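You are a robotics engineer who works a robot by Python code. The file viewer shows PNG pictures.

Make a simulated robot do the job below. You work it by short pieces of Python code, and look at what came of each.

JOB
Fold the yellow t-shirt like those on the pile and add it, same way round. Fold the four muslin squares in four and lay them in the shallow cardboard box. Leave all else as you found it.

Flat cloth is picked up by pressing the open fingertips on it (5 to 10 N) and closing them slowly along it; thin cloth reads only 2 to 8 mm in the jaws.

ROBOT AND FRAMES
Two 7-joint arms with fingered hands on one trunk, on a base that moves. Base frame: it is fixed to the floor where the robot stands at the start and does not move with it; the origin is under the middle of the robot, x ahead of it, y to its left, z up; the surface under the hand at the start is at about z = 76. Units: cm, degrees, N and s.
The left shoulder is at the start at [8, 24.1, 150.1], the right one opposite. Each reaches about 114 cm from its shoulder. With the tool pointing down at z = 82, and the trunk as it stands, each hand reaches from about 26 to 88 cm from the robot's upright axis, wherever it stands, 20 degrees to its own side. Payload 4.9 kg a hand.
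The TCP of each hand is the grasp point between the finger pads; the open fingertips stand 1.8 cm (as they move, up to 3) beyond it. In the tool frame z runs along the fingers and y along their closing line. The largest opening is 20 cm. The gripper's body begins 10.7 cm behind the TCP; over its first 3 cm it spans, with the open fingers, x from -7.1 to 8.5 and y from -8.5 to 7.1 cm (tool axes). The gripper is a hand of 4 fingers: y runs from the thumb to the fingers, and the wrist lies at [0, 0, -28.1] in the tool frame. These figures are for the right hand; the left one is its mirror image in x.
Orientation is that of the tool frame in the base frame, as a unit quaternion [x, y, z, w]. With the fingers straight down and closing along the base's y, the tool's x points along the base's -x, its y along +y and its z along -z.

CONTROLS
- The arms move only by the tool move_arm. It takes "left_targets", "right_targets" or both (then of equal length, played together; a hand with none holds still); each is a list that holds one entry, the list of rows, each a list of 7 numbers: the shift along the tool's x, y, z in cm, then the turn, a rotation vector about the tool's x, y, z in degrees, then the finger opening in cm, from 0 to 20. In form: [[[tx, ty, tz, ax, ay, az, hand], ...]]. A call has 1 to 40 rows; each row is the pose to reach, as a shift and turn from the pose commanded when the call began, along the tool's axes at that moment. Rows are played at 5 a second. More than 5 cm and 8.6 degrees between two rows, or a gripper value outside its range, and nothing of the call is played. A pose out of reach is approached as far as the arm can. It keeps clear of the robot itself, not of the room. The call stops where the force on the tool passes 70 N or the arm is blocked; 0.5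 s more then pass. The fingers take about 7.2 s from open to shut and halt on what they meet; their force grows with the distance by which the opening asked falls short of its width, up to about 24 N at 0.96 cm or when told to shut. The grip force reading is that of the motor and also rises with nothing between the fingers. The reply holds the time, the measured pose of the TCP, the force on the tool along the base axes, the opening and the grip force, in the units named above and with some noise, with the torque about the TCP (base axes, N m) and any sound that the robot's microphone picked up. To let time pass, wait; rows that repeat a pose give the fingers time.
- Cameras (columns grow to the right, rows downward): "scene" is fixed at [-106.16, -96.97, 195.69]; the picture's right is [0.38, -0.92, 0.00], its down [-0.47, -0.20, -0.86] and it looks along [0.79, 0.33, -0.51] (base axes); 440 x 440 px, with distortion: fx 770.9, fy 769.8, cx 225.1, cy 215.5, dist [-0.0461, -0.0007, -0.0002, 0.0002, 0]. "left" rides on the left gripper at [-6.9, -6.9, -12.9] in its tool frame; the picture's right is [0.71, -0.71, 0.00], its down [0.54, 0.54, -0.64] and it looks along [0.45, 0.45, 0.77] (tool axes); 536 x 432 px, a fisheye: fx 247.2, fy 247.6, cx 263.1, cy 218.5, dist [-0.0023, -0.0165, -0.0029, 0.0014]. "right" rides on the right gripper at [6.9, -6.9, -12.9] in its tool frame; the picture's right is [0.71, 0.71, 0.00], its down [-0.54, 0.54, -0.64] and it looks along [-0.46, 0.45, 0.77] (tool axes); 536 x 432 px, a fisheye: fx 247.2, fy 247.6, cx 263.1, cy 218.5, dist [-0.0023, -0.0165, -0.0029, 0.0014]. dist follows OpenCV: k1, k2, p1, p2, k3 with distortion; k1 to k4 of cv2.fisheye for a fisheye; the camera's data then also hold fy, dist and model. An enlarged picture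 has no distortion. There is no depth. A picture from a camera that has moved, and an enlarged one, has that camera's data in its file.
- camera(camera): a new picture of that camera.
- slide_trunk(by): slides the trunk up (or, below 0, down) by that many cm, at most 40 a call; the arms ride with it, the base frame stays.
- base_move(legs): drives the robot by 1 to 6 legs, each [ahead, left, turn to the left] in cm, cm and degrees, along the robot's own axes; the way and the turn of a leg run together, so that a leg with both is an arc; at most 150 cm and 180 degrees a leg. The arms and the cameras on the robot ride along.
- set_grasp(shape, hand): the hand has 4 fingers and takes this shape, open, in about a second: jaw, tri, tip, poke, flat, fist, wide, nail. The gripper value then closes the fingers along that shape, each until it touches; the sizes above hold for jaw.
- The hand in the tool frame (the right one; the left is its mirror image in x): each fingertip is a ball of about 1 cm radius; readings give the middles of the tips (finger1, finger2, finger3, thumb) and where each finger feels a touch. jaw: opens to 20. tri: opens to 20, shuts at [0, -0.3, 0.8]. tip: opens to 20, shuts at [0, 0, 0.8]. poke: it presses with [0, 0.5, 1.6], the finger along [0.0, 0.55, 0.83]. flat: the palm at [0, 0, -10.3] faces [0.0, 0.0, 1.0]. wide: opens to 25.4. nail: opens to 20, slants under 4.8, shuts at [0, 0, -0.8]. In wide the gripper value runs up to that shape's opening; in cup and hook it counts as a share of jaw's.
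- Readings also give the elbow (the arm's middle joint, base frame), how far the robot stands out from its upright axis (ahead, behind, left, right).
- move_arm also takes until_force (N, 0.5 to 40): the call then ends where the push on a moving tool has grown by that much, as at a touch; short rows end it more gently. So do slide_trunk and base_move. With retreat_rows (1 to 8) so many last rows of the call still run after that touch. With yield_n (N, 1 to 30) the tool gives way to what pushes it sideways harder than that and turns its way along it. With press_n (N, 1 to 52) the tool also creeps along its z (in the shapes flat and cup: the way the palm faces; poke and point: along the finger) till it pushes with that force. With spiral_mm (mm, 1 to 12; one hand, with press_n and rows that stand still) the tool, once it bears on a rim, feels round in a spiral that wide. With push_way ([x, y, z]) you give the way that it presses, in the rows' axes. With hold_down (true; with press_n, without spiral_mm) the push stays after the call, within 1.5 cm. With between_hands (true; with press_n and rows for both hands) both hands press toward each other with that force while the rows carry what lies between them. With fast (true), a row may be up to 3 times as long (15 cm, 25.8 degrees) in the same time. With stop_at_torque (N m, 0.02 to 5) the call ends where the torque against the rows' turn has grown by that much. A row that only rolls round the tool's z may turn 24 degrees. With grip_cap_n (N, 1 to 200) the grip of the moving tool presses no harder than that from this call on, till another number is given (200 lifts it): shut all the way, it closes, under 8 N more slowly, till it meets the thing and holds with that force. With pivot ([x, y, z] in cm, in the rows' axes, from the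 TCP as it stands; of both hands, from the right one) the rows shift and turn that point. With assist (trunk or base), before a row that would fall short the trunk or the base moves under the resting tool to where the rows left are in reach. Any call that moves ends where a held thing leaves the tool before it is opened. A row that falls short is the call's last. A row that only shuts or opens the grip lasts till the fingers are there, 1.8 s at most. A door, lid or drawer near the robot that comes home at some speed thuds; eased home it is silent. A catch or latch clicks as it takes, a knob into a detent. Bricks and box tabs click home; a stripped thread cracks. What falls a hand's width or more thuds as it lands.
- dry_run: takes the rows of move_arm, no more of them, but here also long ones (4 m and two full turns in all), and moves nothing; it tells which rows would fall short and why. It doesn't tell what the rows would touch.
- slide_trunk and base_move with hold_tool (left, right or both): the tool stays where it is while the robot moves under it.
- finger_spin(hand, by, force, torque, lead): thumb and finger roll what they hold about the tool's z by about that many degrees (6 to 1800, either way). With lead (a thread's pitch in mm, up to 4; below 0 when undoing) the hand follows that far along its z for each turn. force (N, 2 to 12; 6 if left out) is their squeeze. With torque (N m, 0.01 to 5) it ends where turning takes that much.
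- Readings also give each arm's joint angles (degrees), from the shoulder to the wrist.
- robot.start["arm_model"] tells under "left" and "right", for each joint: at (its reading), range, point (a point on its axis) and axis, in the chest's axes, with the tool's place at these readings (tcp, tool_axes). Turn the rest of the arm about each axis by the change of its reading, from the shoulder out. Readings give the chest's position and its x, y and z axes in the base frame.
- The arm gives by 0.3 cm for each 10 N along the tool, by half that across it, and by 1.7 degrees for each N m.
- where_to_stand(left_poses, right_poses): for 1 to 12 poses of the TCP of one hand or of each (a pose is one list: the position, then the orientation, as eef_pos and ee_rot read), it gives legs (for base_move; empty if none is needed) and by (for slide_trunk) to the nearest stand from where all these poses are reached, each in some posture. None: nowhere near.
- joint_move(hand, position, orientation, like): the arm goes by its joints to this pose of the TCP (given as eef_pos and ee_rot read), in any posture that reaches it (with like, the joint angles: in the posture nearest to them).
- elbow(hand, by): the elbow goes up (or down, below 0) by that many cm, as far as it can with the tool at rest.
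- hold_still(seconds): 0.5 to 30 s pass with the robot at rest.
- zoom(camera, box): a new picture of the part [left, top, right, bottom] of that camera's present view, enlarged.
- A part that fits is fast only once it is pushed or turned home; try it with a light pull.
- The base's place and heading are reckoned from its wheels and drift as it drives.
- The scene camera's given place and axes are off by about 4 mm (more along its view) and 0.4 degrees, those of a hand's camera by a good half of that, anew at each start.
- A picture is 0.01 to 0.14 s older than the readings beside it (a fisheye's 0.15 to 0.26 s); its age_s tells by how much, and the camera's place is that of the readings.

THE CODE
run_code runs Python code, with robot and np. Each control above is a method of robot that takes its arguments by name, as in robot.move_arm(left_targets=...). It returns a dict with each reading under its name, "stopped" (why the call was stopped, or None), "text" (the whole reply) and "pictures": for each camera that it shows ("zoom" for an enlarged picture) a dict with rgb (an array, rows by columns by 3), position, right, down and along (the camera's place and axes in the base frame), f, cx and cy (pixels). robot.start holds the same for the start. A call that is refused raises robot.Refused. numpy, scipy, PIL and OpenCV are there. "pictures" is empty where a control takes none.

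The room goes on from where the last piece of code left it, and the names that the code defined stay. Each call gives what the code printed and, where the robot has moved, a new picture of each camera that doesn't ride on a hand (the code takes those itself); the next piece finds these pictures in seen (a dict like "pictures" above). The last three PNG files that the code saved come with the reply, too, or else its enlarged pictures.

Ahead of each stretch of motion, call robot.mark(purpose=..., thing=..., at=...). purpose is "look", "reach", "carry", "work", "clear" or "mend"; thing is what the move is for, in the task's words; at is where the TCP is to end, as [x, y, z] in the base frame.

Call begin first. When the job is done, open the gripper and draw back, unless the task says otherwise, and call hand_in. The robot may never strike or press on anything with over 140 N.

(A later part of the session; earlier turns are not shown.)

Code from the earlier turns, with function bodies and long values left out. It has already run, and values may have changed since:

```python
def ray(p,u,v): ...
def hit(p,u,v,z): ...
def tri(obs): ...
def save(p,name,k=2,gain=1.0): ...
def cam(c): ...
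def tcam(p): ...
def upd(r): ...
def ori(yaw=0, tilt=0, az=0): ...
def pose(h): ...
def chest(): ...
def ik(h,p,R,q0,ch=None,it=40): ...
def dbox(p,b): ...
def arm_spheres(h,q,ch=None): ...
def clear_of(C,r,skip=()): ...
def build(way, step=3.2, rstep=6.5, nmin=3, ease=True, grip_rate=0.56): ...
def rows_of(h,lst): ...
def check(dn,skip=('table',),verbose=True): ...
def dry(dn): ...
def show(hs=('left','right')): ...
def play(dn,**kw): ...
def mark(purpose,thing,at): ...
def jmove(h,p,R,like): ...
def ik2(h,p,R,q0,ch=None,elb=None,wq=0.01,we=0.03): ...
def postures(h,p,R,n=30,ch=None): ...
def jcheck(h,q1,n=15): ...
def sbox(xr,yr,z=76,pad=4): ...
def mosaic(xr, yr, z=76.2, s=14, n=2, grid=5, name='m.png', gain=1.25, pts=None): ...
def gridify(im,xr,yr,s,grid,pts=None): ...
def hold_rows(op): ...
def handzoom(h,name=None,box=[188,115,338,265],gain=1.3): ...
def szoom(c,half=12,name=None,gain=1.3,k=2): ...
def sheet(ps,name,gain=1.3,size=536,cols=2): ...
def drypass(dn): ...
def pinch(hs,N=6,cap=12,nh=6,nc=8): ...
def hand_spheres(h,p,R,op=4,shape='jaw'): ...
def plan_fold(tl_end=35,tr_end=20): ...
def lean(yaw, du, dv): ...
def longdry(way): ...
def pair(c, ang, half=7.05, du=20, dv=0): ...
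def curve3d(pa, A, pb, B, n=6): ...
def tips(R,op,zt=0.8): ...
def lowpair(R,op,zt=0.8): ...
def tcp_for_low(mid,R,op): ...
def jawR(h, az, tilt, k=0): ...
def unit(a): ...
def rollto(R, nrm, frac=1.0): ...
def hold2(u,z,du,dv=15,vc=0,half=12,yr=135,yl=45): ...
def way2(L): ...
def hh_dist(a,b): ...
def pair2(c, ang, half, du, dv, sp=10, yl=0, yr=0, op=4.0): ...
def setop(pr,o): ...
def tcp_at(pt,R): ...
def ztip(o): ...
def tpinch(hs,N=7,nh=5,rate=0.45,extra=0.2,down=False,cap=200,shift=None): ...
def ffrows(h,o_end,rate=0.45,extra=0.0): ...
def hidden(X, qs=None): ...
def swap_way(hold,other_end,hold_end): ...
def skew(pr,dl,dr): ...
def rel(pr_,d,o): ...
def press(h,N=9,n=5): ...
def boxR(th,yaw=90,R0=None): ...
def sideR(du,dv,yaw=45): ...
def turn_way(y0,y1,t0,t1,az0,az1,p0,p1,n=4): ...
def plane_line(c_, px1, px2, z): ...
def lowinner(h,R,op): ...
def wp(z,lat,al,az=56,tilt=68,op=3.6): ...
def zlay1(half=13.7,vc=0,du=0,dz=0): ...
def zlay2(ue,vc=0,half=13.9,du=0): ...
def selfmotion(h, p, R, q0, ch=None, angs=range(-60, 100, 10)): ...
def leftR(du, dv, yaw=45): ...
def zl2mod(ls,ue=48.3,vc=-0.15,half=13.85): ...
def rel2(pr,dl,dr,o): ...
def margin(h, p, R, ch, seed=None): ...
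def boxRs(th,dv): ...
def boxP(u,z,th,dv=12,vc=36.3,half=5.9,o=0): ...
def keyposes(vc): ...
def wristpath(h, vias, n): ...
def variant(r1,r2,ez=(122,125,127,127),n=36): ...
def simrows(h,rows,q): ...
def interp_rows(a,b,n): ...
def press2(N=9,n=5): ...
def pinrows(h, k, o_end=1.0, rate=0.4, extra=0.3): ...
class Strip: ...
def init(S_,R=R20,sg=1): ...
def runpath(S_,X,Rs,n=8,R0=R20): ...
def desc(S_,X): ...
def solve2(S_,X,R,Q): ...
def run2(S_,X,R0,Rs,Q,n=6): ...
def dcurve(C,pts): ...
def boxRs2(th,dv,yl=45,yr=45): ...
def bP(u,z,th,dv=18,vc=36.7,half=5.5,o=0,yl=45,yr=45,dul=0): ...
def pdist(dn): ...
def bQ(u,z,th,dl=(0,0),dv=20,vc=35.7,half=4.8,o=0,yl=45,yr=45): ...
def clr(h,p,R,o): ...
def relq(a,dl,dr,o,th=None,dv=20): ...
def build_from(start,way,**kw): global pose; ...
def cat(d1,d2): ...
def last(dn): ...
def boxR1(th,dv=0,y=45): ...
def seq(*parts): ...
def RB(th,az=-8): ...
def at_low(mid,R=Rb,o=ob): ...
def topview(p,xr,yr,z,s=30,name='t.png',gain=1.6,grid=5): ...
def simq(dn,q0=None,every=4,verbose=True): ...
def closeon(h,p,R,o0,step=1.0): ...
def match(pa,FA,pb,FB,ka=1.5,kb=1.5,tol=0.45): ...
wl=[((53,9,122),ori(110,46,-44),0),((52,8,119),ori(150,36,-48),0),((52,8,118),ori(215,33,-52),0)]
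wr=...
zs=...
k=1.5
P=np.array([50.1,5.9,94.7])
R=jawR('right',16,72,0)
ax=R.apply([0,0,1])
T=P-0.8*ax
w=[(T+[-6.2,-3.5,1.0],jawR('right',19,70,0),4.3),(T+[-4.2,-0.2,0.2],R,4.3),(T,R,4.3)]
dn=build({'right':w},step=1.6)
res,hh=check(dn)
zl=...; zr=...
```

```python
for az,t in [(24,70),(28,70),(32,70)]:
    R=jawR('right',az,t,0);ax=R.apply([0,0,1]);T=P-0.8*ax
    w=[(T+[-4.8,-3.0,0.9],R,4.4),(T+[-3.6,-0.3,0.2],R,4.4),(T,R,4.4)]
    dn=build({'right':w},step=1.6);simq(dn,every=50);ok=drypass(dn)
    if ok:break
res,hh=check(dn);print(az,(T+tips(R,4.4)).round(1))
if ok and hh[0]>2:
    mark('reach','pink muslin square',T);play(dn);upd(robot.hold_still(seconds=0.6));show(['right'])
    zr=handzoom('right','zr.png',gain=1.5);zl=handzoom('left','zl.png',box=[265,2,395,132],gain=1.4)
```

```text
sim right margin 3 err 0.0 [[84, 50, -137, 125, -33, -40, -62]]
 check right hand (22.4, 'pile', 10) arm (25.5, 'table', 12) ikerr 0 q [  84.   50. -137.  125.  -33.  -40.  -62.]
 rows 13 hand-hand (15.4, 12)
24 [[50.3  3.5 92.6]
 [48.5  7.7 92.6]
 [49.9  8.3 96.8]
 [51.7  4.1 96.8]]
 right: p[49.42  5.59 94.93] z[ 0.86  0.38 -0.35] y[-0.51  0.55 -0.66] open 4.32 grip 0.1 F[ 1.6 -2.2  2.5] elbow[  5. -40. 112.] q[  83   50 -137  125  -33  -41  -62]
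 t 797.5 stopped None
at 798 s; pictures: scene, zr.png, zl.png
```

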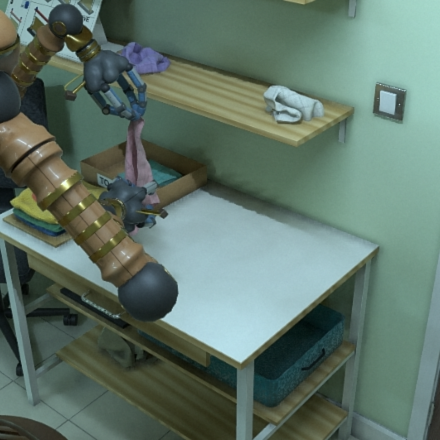

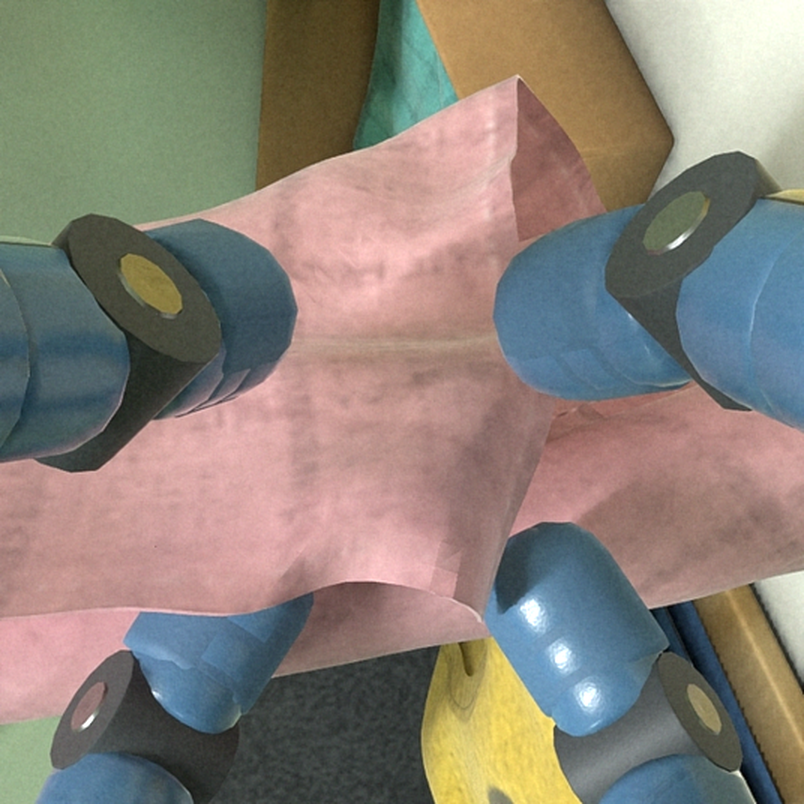

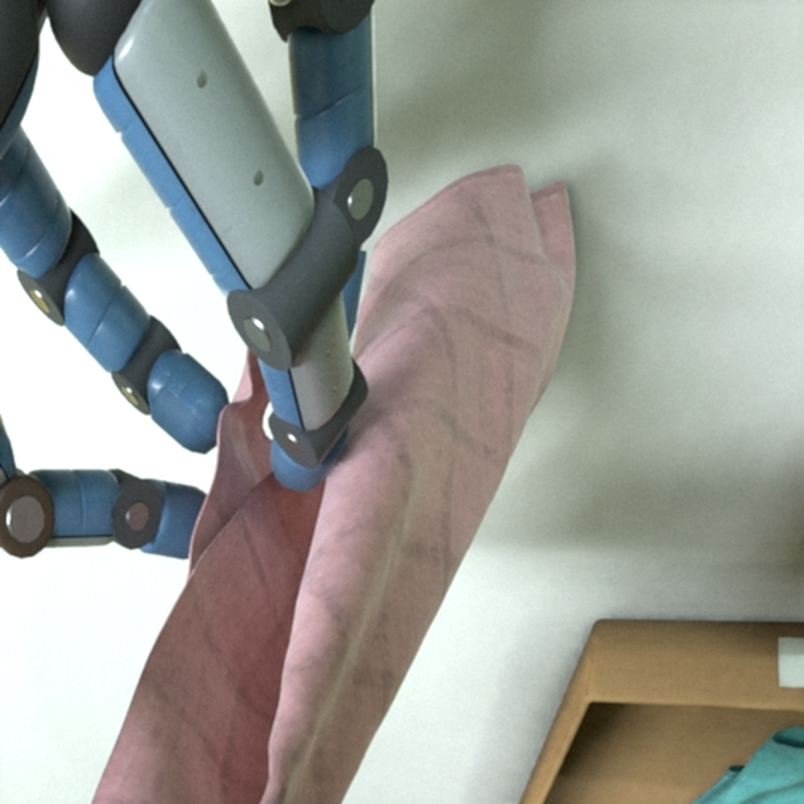

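```python
for uv in [(305,420),(296,448),(255,487),(220,530),(190,578),(140,675)]:
    o,d=ray(zl,uv[0]/k,uv[1]/k);print(uv,[(o+d*(z-o[2])/d[2]).round(1).tolist() for z in (90,93,96,99,102)])
zs=szoom((51,7,101),7,'zs.png',1.5)
```

```text
(305, 420) [[52.2, 6.6, 90.0], [51.0, 7.2, 93.0], [49.9, 7.9, 96.0], [48.7, 8.6, 99.0], [47.5, 9.2, 102.0]]
(296, 448) [[53.0, 6.2, 90.0], [51.8, 6.9, 93.0], [50.6, 7.6, 96.0], [49.3, 8.3, 99.0], [48.1, 9.0, 102.0]]
(255, 487) [[54.2, 4.6, 90.0], [52.9, 5.4, 93.0], [51.6, 6.2, 96.0], [50.2, 7.1, 99.0], [48.9, 7.9, 102.0]]
(220, 530) [[55.7, 3.0, 90.0], [54.3, 3.9, 93.0], [52.8, 4.9, 96.0], [51.4, 5.9, 99.0], [49.9, 6.8, 102.0]]
(190, 578) [[57.7, 1.3, 90.0], [56.1, 2.4, 93.0], [54.4, 3.6, 96.0], [52.8, 4.7, 99.0], [51.2, 5.8, 102.0]]
(140, 675) [[62.6, -2.1, 90.0], [60.6, -0.7, 93.0], [58.5, 0.7, 96.0], [56.5, 2.1, 99.0], [54.4, 3.5, 102.0]]
at 798 s; pictures: zs.png
```

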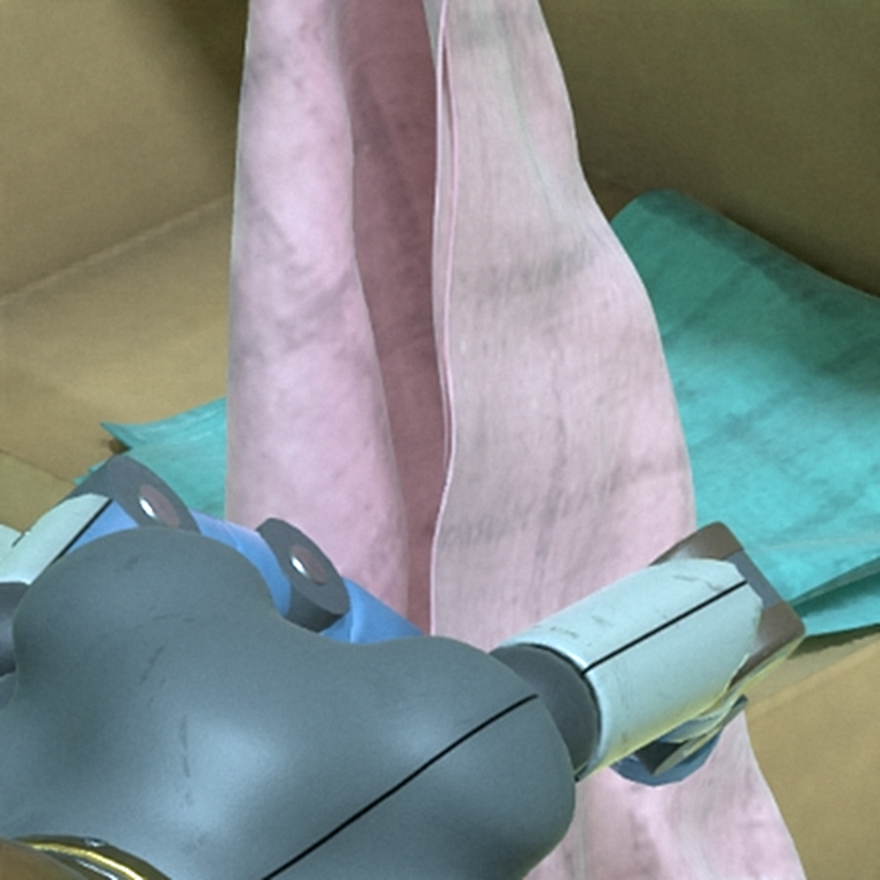

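```python
p,R=pose('right');dn=closeon('right',p+[-0.4,0.0,-0.1],R,3.8,0.5)
mark('reach','pink muslin square',dn['right'][-1][0]);play(dn);show()
zr=handzoom('right','zr.png',gain=1.5);zl=handzoom('left','zl.png',box=[265,2,395,132],gain=1.4)
```

```text
left: p[ 51.97   7.99 118.03] z[ 0.33 -0.43 -0.84] y[ 0.47 -0.7   0.54] open 1.65 grip 24.2 F[-2.   2.1  0.4] elbow[ 31.  49. 114.] q[  21   47  -57  123   47 -104   13]
 right: p[48.97  5.57 94.77] z[ 0.86  0.38 -0.35] y[-0.51  0.55 -0.66] open 2.73 grip 24.1 F[ 2.6 -2.7  0.9] elbow[  4. -40. 112.] q[  84   50 -138  126  -33  -40  -62]
 t 800.1 stopped None
at 800 s; pictures: scene, zr.png, zl.png
```

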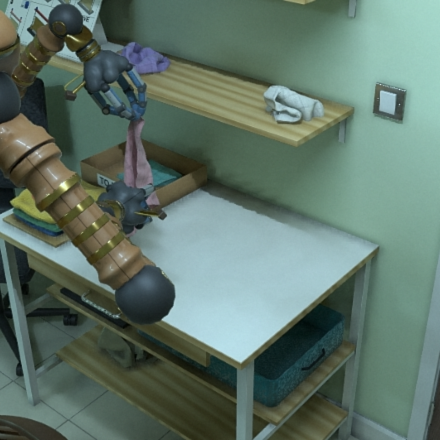

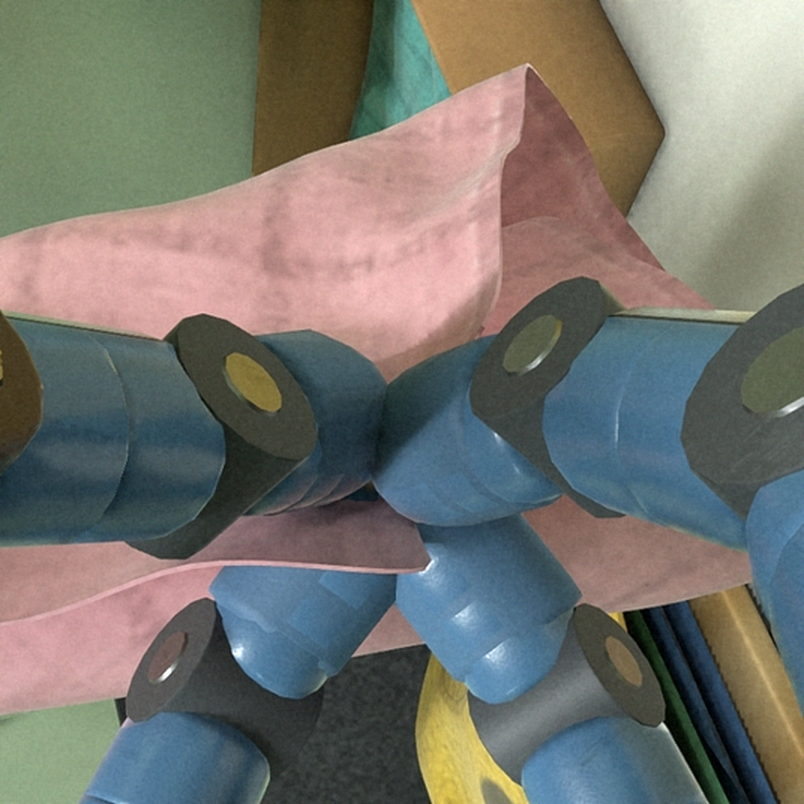

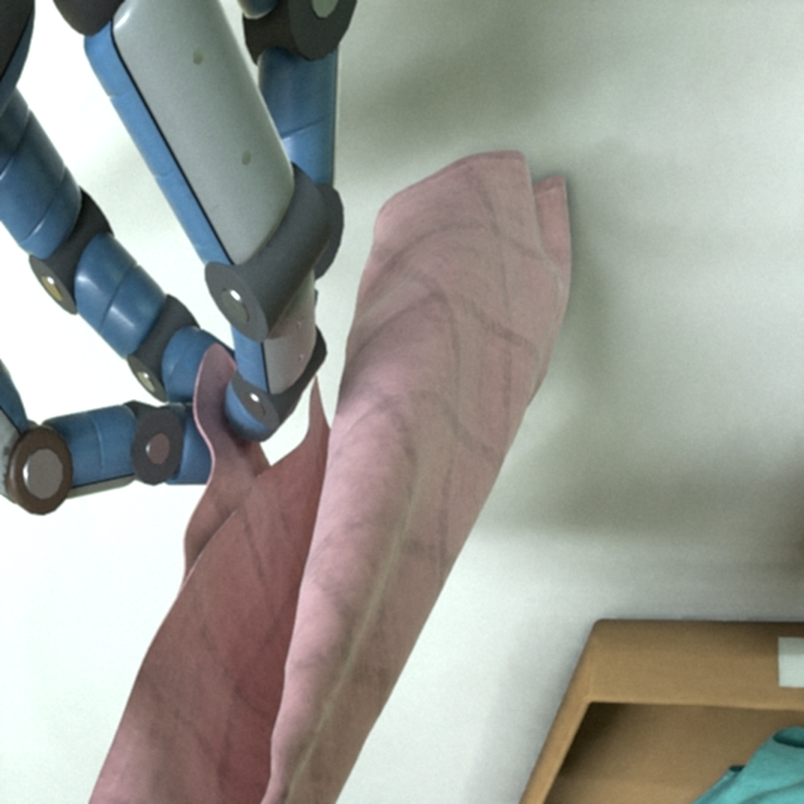

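```python
vc=2.0
H=hold2(45,109.5,5,6,vc,13.3,130,50)
way={'left':[((50.5,11,118),ori(160,28,-55),0),((47.5,14,115),ori(100,18,-55),0),H[0]],
     'right':[((48.5,-2,99),ori(85,55,28),0),((46.5,-8,105),ori(108,30,35),0),H[1]]}
dn=build(way,step=2.4);res,hh=check(dn);print(pdist(dn));q=simq(dn,every=7);ok=drypass(dn)
d2=build_from(last(dn),way2(zlay1(13.6,vc)+zlay2(46.5,vc,13.75,-0.7)),step=2.6);simq(d2,q,every=5)
```

```text
check left hand (14.3, 'shelf', 1) arm (19.0, 'chair', 6) ikerr 0 q [  31.   72.  -86.  120.   72.  -96. -134.]
 check right hand (16.0, 'shelf', 27) arm (24.8, 'upshelf', 27) ikerr 1.6 q [  55.  123. -123.  128.  101.  -38. -160.]
 rows 28 hand-hand (14.6, 22)
[23.1 22.8 22.6 22.5 22.4 22.4 22.5 22.5 22.6 22.8 22.8 22.9 23.  23.1
 23.2 23.3 23.5 23.7 23.9 24.1 24.4 24.6 24.9 25.3 25.6 26.  26.3 26.5]
 sim left margin 12 err 0.0 [[27, 54, -63, 122, 56, -101, -23], [31, 62, -70, 122, 65, -99, -62], [32, 68, -78, 122, 70, -98, -100], [31, 72, -86, 120, 72, -96, -134]]
 sim right margin 1 err 1.6 [[76, 70, -132, 132, -13, -43, -68], [65, 97, -130, 136, 11, -36, -72], [51, 123, -137, 134, 46, -17, -95], [55, 123, -123, 128, 101, -38, -160]]
 sim left margin 16 err 0.0 [[32, 68, -93, 111, 61, -87, -143], [33, 63, -101, 102, 34, -69, -145], [40, 53, -115, 107, 0, -67, -133], [47, 45, -130, 109, -18, -70, -125], [47, 45, -131, 109, -19, -71, -124]]
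 sim right margin 2 err 0.0 [[48, 113, -132, 118, 87, -33, -155], [50, 95, -130, 107, 42, -33, -134], [68, 72, -130, 113, -1, -42, -129], [82, 62, -142, 114, -22, -42, -127], [83, 61, -143, 114, -24, -42, -127]]
at 800 s; pictures: scene
```

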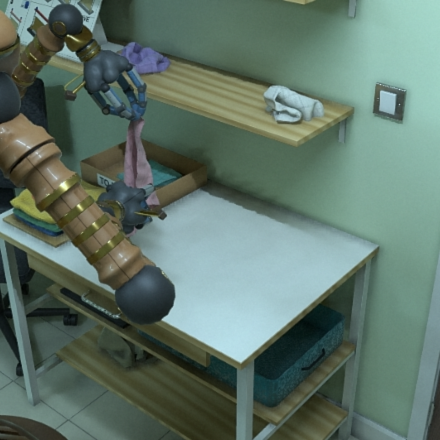

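```python
if ok:
    mark('work','pink muslin square',H[1][0]);play(dn);upd(robot.hold_still(seconds=1.0));show()
    pR=tcam(cam('right'));save(pR,'R.png',1.6,1.3);pL=tcam(cam('left'));save(pL,'L.png',1.6,1.3);zs=szoom((46,2,95),22,'zs.png')
```

```text
left: p[ 44.97  15.32 109.48] z[ 0.08 -0.11 -0.99] y[-0.76  0.64 -0.13] open 1.65 grip 24.3 F[-1.6 -0.   0.3] elbow[ 36.  59. 129.] q[  32   72  -86  121   72  -97 -134]
 right: p[ 44.99 -11.21 109.53] z[ 0.09  0.1  -0.99] y[-0.76 -0.63 -0.13] open 2.31 grip 24.4 F[ 0.4 -0.8  1.9] elbow[ 22. -42. 161.] q[  59  117 -116  129   95  -46 -156]
 t 808.9 stopped None
at 809 s; pictures: scene, R.png, L.png, zs.png
```

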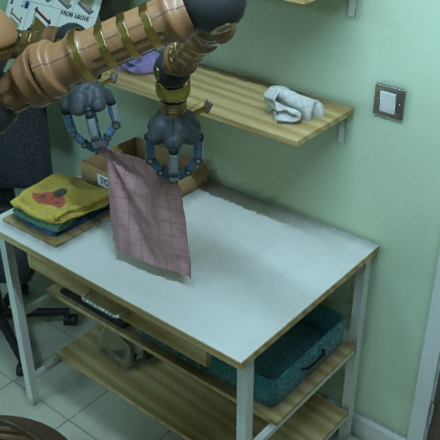

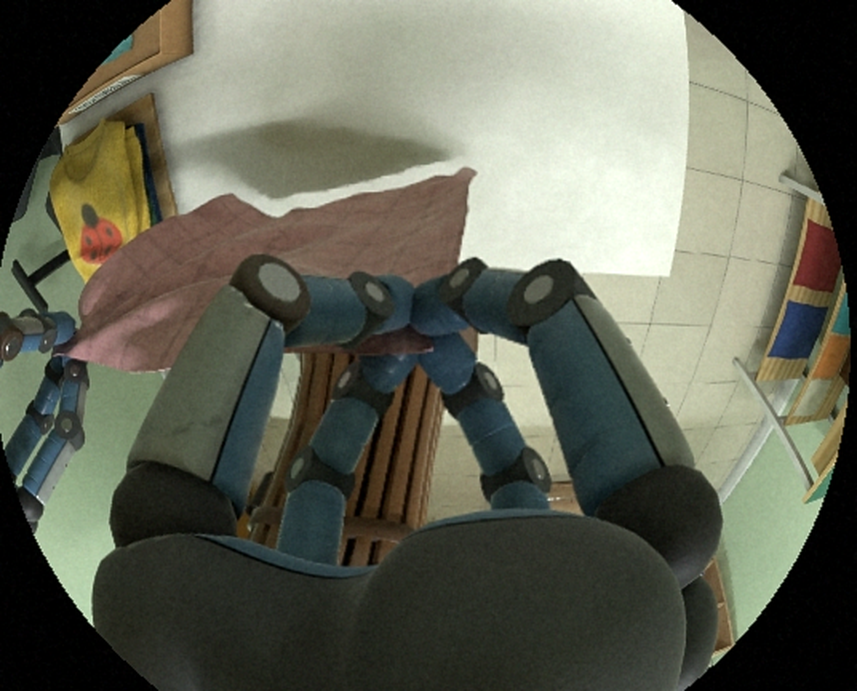

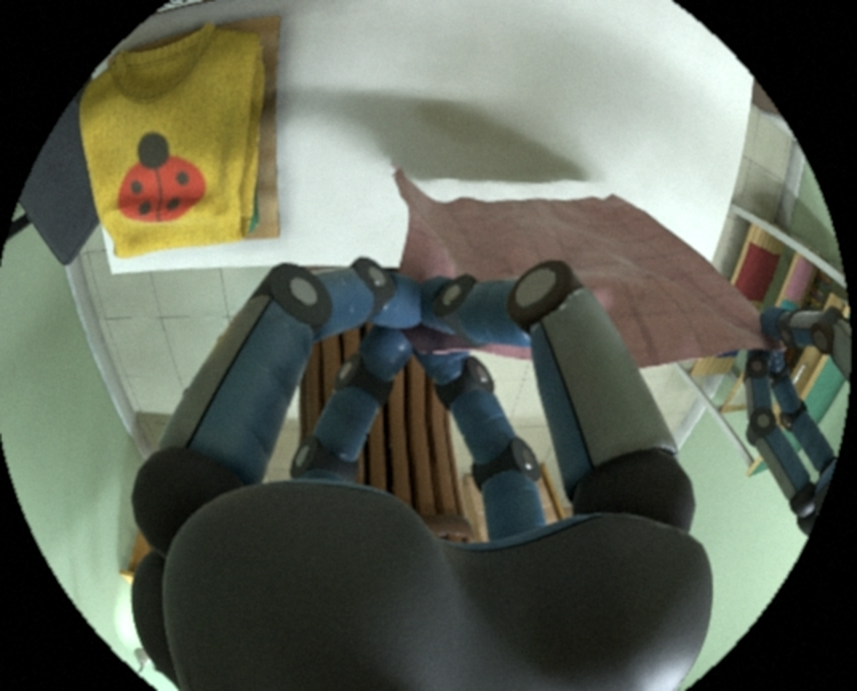

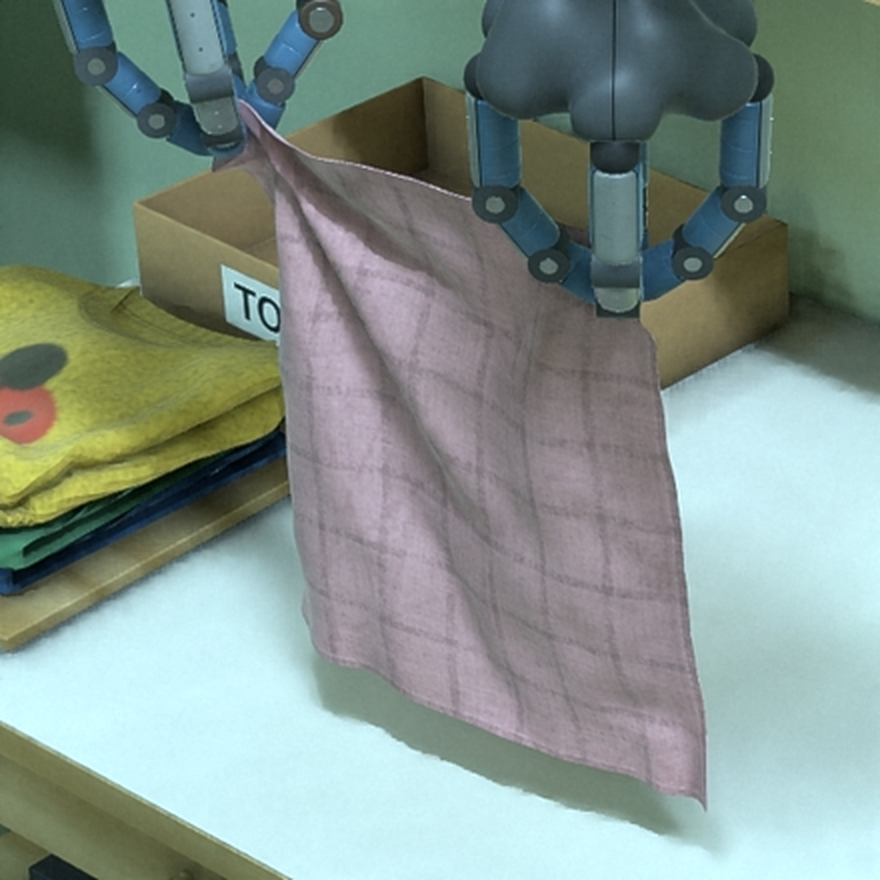

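```python
print('BL',tri([(pL,398/1.6,168/1.6),(pR,232/1.6,193/1.6)]),'BR',tri([(pR,474/1.6,170/1.6),(zs,706/2,812/2),(pL,614/1.6,195/1.6)]))
dn=build(way2(zlay1(13.75,vc)),step=2.4);res,hh=check(dn);simq(dn,every=50)
if drypass(dn):
    mark('work','pink muslin square',dn['right'][-1][0]);play(dn);upd(robot.hold_still(seconds=0.5));show()
    pR=tcam(cam('right'));save(pR,'R.png',1.6,1.3);pL=tcam(cam('left'));save(pL,'L.png',1.6,1.3);zs=szoom((53,2,80),22,'zs.png')
```

```text
BL (array([47.22, 14.57, 81.38]), [0.21, 0.21]) BR (array([ 46.67, -13.8 ,  78.81]), [0.34, 0.46, 0.39])
 check left hand (5.1, 'shelf', 9) arm (17.9, 'shelf', 11) ikerr 0 q [  34.   60. -105.  100.   21.  -64. -142.]
 check right hand (5.1, 'shelf', 9) arm (17.9, 'shelf', 11) ikerr 0 q [  57.   81. -124.  106.   26.  -37. -138.]
 rows 14 hand-hand (16.6, 0)
 sim left margin 19 err 0.0 [[34, 60, -105, 100, 21, -64, -142]]
 sim right margin 9 err 0.0 [[57, 81, -124, 106, 26, -37, -138]]
 left: p[64.47 15.76 90.49] z[ 0.62 -0.16 -0.77] y[-0.52  0.66 -0.55] open 1.62 grip 24.2 F[-2.9  1.6 -0.8] elbow[ 31.  58. 120.] q[  35   60 -105  102   20  -64 -142]
 right: p[ 64.43 -11.68  90.52] z[ 0.61  0.16 -0.78] y[-0.52 -0.66 -0.55] open 2.31 grip 24.3 F[ 0.8 -0.9  1.9] elbow[ 23. -44. 132.] q[  59   79 -122  107   27  -39 -142]
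 t 812.9 stopped None
at 813 s; pictures: scene, R.png, L.png, zs.png
```

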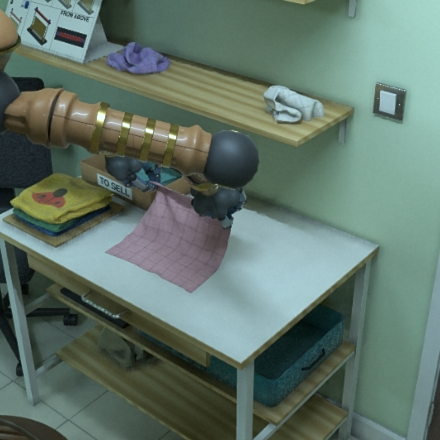

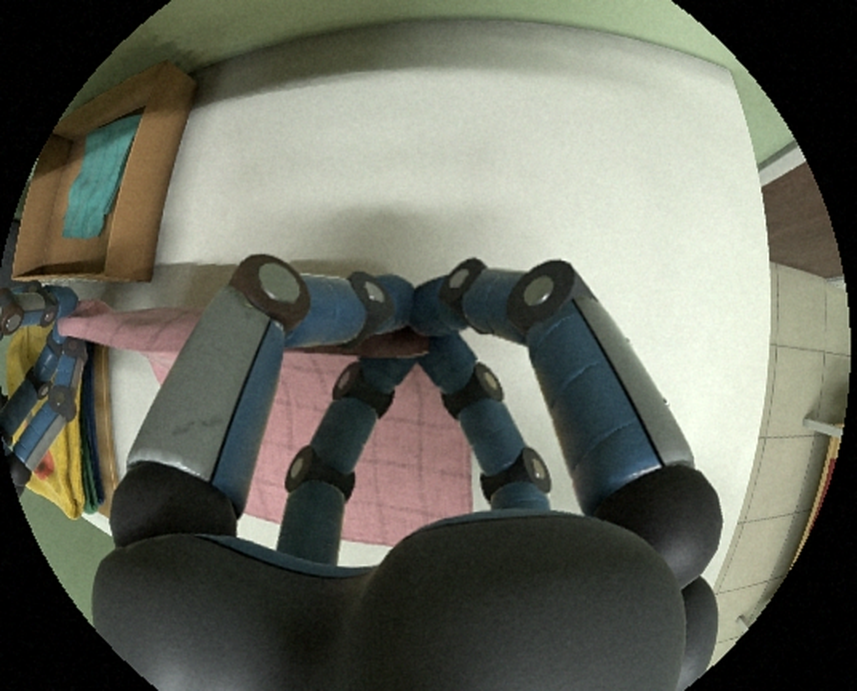

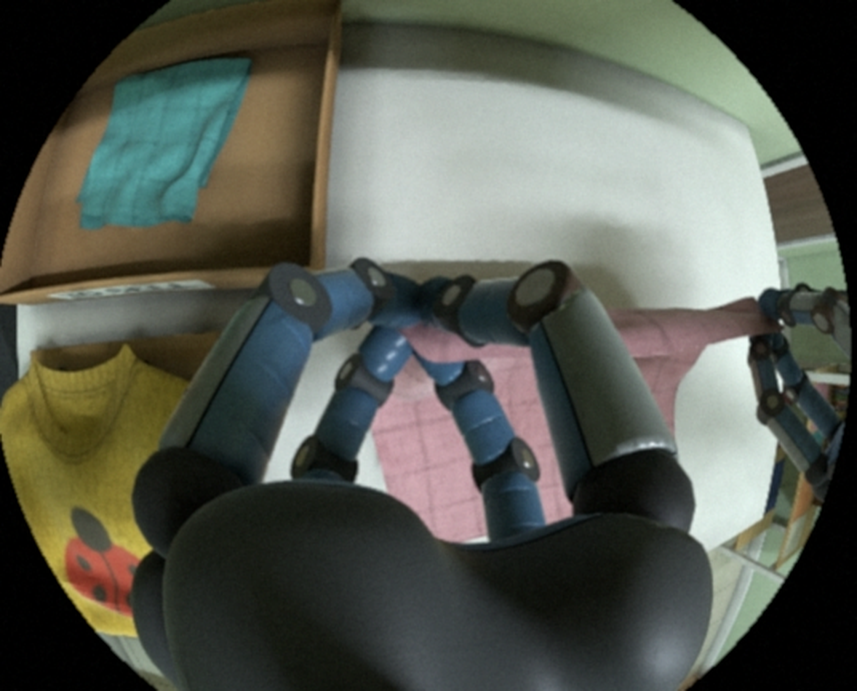

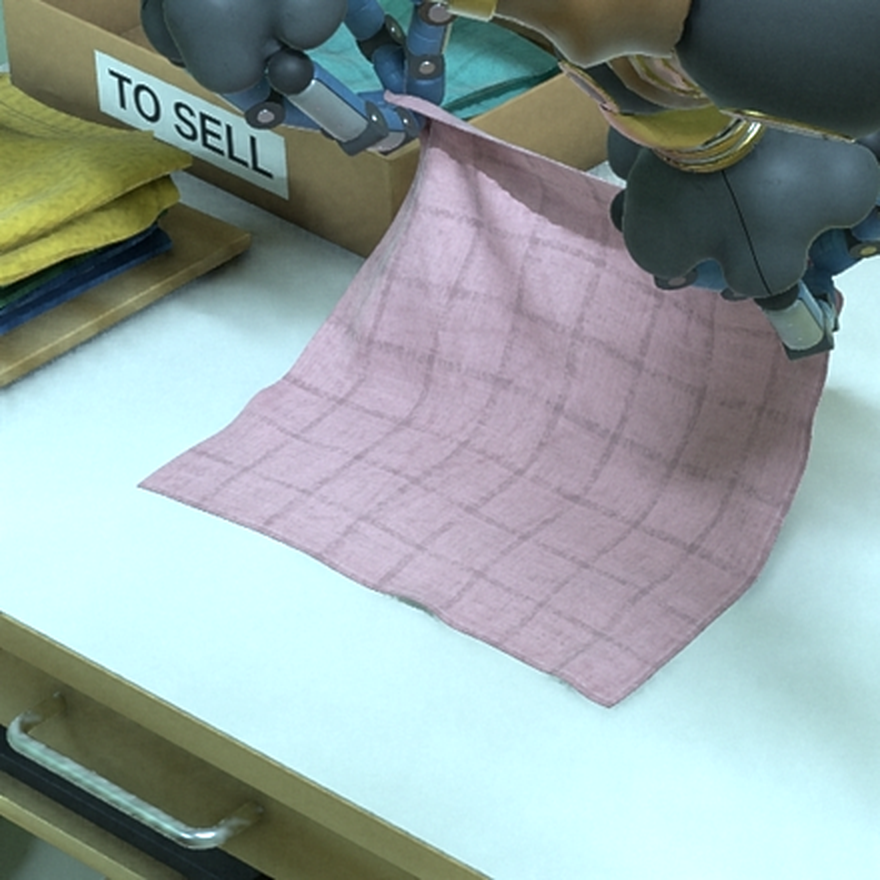

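```python
for uv in [(137,487),(310,555),(460,632),(610,708),(750,590),(280,380)]: print(uv,hit(zs,uv[0]/2,uv[1]/2,76.2).round(1))
for uv in [(255,512),(340,542),(385,546),(472,500),(472,460)]: print('R',uv,hit(pR,uv[0]/1.6,uv[1]/1.6,76.2).round(1))
for uv in [(445,538),(485,536),(560,518),(385,487),(373,432)]: print('L',uv,hit(pL,uv[0]/1.6,uv[1]/1.6,76.2).round(1))
```

```text
(137, 487) [44.4 15.7 76.2]
(310, 555) [45.5  4.5 76.2]
(460, 632) [45.4 -5.8 76.2]
(610, 708) [ 45.3 -15.5  76.2]
(750, 590) [ 56.9 -14.5  76.2]
(280, 380) [56.3 17.2 76.2]
R (255, 512) [46.2  6.  76.2]
R (340, 542) [45.1 -3.  76.2]
R (385, 546) [45.5 -7.3 76.2]
R (472, 500) [ 51.  -14.4  76.2]
R (472, 460) [ 54.5 -14.   76.2]
L (445, 538) [46.8 12.3 76.2]
L (485, 536) [46.4  8.6 76.2]
L (560, 518) [46.6  1.1 76.2]
L (385, 487) [52.3 17.  76.2]
L (373, 432) [57.  17.6 76.2]
at 813 s; pictures: none, as the robot has not moved
```

```python
Z=[hold2(60.3,88.8,44,10,1.8,13.8),hold2(54.8,84.6,47,10,1.4,13.85),hold2(47.1,79.8,48,10,1.0,13.9)]
dn=build(way2(Z),step=2.2);res,hh=check(dn);simq(dn,every=50)
if drypass(dn):
    mark('work','pink muslin square',dn['right'][-1][0]);play(dn);show()
    pR=tcam(cam('right'));save(pR,'R.png',1.6,1.3);pL=tcam(cam('left'));save(pL,'L.png',1.6,1.3);zs=szoom((53,2,80),22,'zs.png')
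```

```text
check left hand (7.6, 'shelf', 0) arm (16.1, 'pile', 8) ikerr 0 q [  45.   45. -129.  109.  -16.  -71. -125.]
 check right hand (7.5, 'shelf', 0) arm (19.1, 'table', 11) ikerr 0 q [  88.   59. -140.  114.  -15.  -39. -138.]
 rows 12 hand-hand (17.9, 0)
 sim left margin 18 err 0.0 [[45, 45, -129, 109, -16, -71, -125]]
 sim right margin 7 err 0.0 [[88, 59, -140, 114, -15, -39, -138]]
 left: p[47.15 14.94 79.89] z[ 0.73 -0.15 -0.66] y[-0.43  0.65 -0.63] open 1.62 grip 24.2 F[-1.   2.4  0.5] elbow[ 21.  59. 110.] q[  46   46 -129  109  -15  -71 -125]
 right: p[ 47.14 -12.81  79.73] z[ 0.74  0.16 -0.65] y[-0.42 -0.65 -0.63] open 2.31 grip 23.7 F[ 1.2 -1.6  1.6] elbow[  2. -45. 117.] q[  88   59 -140  114  -16  -39 -138]
 t 815.7 stopped None
at 816 s; pictures: scene, R.png, L.png, zs.png
```

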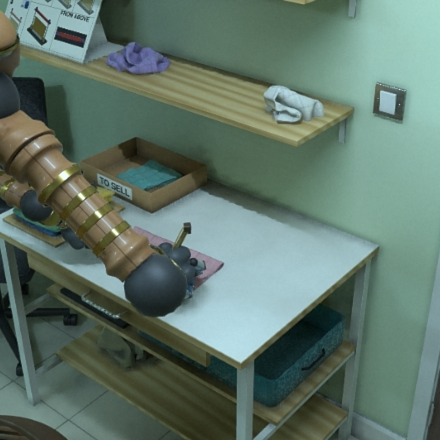

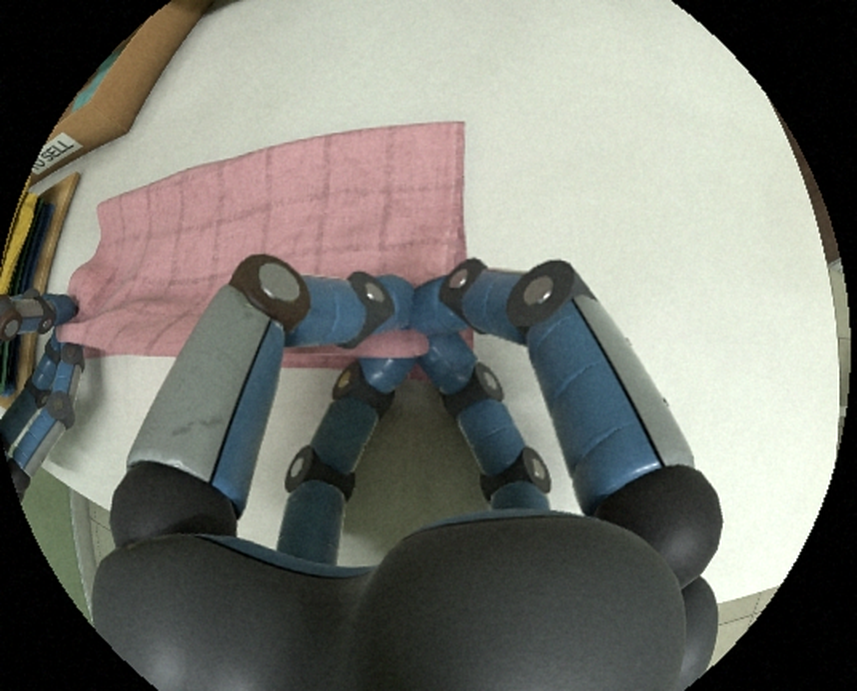

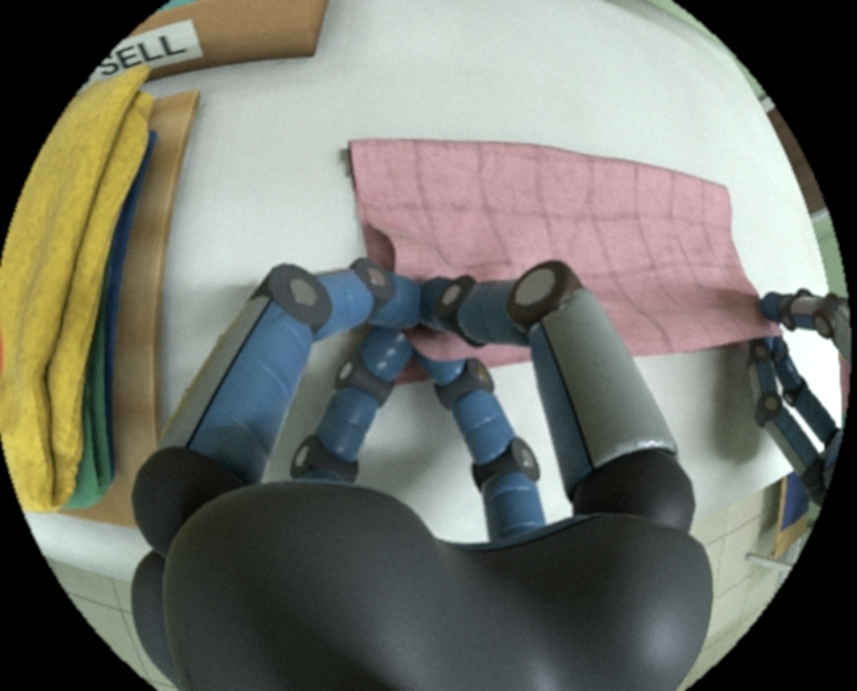

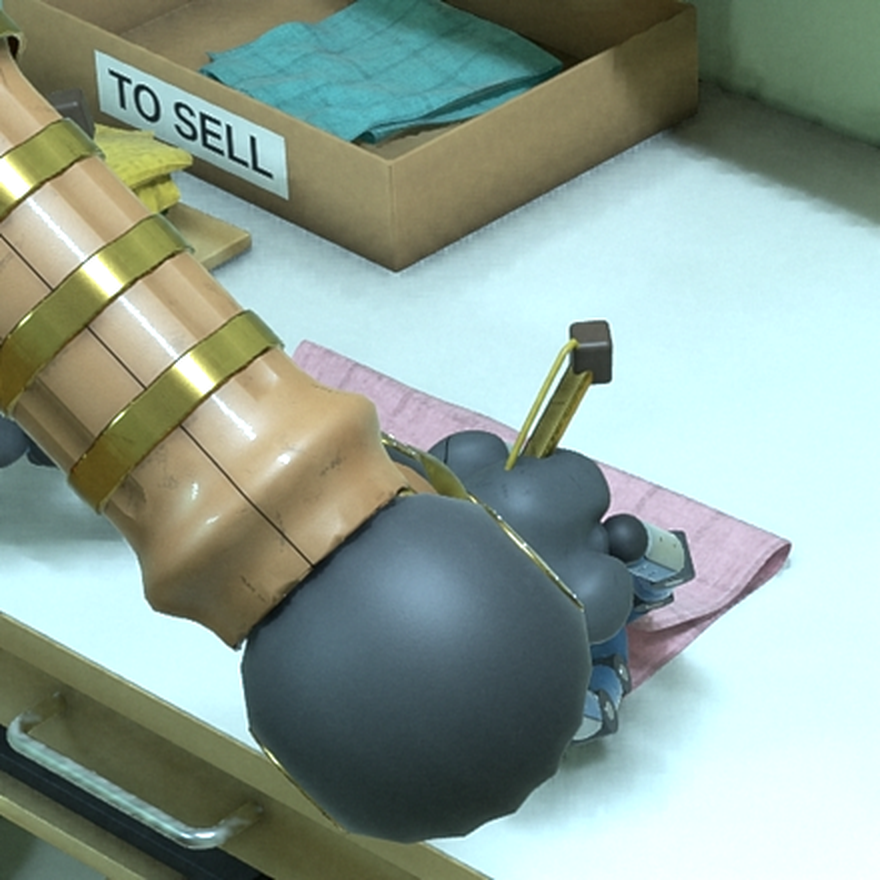

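```python
a=Z[-1]
dn={'left':[],'right':[]}
for f,o in [(0,2.4),(0.1,3.0),(0.3,3.5),(0.6,4.0),(1,4.5)]:
    b=rel2(a,np.array([-0.5,0,0.4])*f,np.array([-0.5,0,0.4])*f,o);dn['left'].append(b[0]);dn['right'].append(b[1])
Rr1=lean(135,43,10)
Rp=ori(135-10,22,-10);op=6.0;mid=np.array([47.3,-12.0,77.45]);Tp=tcp_for_low(mid,Rp,op)
wl=[(a[0][0]+[-4,0,1.4],a[0][1],4.5),((42.5,11,86),lean(65,42,-12),5),((44,-2,88),ori(100,30,-14),5.6),(Tp+[-0.5,1,5],Rp,op)]
wr=[(a[1][0]+[-4,0,1.4],Rr1,4.5),((43,-17,86),lean(130,38,18),4.5),((46,-27,90),ori(120,45,50),4.5),((50,-33,92),jawR('right',70,55,0.6),4.5)]
dn=cat(dn,build_from(last(dn),{'left':wl,'right':wr},step=2.8));res,hh=check(dn);q=simq(dn,every=6);print(drypass(dn))
d2=build_from(last(dn),{'left':[(Tp,Rp,op),(Tp+[4,2,18],ori(125,25,-20),0)]});simq(d2,q)
```

```text
Traceback (most recent call last):
  File "code376", line 7, in <module>
    wl=[(a[0][0]+[-4,0,1.4],a[0][1],4.5),((42.5,11,86),lean(65,42,-12),5),((44,-2,88),ori(100,30,-14),5.6),(Tp+[-0.5,1,5],Rp,op)]
         ~~~~~~~^~~~~~~~~~~
TypeError: can only concatenate tuple (not "list") to tuple
at 816 s; pictures: none, as the robot has not moved
```

```python
a=tuple((np.array(x[0],float),x[1],x[2]) for x in Z[-1])
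def release_rows(a,dl,dr):
    dn={'left':[],'right':[]}
    for f,o in [(0,2.4),(0.1,3.0),(0.3,3.5),(0.6,4.0),(1,4.5)]:
        b=rel2(a,np.array(dl)*f,np.array(dr)*f,o);dn['left'].append(b[0]);dn['right'].append(b[1])
    return dn
dn=release_rows(a,[-0.5,0,0.4],[-0.5,0,0.4])
wl=[(a[0][0]+[-4,0,1.4],a[0][1],4.5),((42.5,11,86),lean(65,42,-12),5),((44,-2,88),ori(100,30,-14),5.6),(Tp+[-0.5,1,5],Rp,op)]
wr=[(a[1][0]+[-4,0,1.4],Rr1,4.5),((43,-17,86),lean(130,38,18),4.5),((46,-27,90),ori(120,45,50),4.5),((50,-33,92),jawR('right',70,55,0.6),4.5)]
dn=cat(dn,build_from(last(dn),{'left':wl,'right':wr},step=2.8));res,hh=check(dn);q=simq(dn,every=6);print(drypass(dn))
d2=build_from(last(dn),{'left':[(Tp,Rp,op),(Tp+[4,2,18],ori(125,25,-20),0)]});simq(d2,q)
```

```text
check left hand (8.2, 'pile', 0) arm (16.5, 'pile', 0) ikerr 0 q [-16.  35. -55.  78.   9. -88. -76.]
 check right hand (21.8, 'shelf', 27) arm (19.1, 'table', 0) ikerr 0.8 q [  68.   91. -146.   76.   10.   53.  -35.]
 rows 28 hand-hand (11.7, 22)
 sim left margin 15 err 0.0 [[46, 45, -131, 111, -17, -73, -125], [46, 30, -114, 117, -8, -83, -119], [3, 25, -69, 101, 0, -93, -98], [-13, 33, -59, 85, 7, -91, -81], [-16, 35, -55, 78, 9, -88, -76]]
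 sim right margin 1 err 0.8 [[88, 61, -141, 117, -14, -41, -138], [85, 83, -138, 120, 14, -18, -132], [73, 97, -146, 100, 17, 21, -100], [70, 94, -146, 84, 9, 44, -53], [68, 91, -146, 76, 10, 53, -35]]
True
 sim left margin 20 err 0.0 [[-19, 35, -55, 69, 9, -79, -75], [-17, 35, -55, 72, 10, -80, -76], [-14, 37, -54, 81, 11, -87, -78], [-12, 40, -52, 88, 14, -95, -80]]
at 816 s; pictures: scene
```

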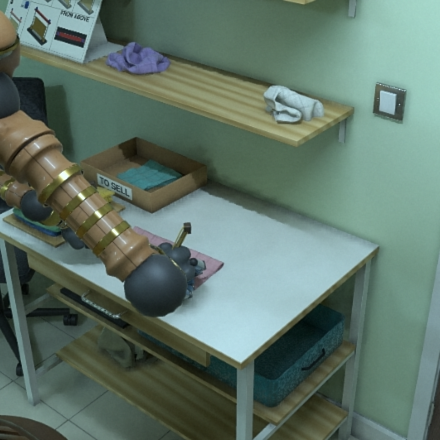

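```python
dn=release_rows(a,[-0.5,0,0.4],[-0.5,0,0.4])
wr=[(a[1][0]+[-4,0,1.4],Rr1,4.5),((43,-17,86),lean(112,30,12),4.5),((44,-23,91),ori(62,28,40),4.5),((45,-27,95),jawR('right',50,36,1),4.5)]
dn=cat(dn,build_from(last(dn),{'left':wl,'right':wr},step=2.8));res,hh=check(dn);q=simq(dn,every=6)
if hh[0]>2 and q['right'][5]<-10 and drypass(dn):
    mark('reach','pink muslin square',wl[-1][0]);play(dn);show()
    pR=tcam(cam('right'));save(pR,'R.png',1.6,1.3);pL=tcam(cam('left'));save(pL,'L.png',1.6,1.3);zs=szoom((53,0,78),20,'zs.png')
```

```text
check left hand (8.2, 'pile', 0) arm (16.5, 'pile', 0) ikerr 0 q [-16.  35. -56.  78.  10. -88. -75.]
 check right hand (22.2, 'shelf', 29) arm (19.1, 'table', 0) ikerr 0 q [  96.   77. -115.  113.   90.  -43.  -84.]
 rows 30 hand-hand (6.1, 29)
 sim left margin 15 err 0.0 [[46, 45, -131, 111, -17, -73, -125], [49, 35, -121, 119, -9, -80, -119], [19, 20, -82, 109, -6, -90, -112], [-5, 29, -64, 94, 4, -93, -89], [-16, 35, -56, 78, 10, -88, -75]]
 sim right margin 5 err 0.0 [[88, 61, -141, 117, -14, -41, -138], [84, 76, -132, 124, 28, -40, -129], [88, 80, -125, 121, 57, -39, -117], [92, 79, -119, 116, 79, -41, -103], [96, 77, -115, 113, 90, -43, -84]]
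 left: p[ 49.02 -11.41  84.25] z[ 0.37 -0.06 -0.93] y[-0.77 -0.58 -0.27] open 5.91 grip 0.0 F[-1.7  1.7  0.6] elbow[ 23.  29. 107.] q[-15  35 -57  80   9 -88 -75]
 right: p[ 45.03 -27.13  94.98] z[ 0.38  0.45 -0.81] y[-0.17  0.89  0.42] open 4.47 grip 0.0 F[ 0.9 -0.2  1.9] elbow[ -4. -52. 130.] q[  97   75 -114  114   88  -45  -83]
 t 822.4 stopped None
at 822 s; pictures: scene, R.png, L.png, zs.png
```

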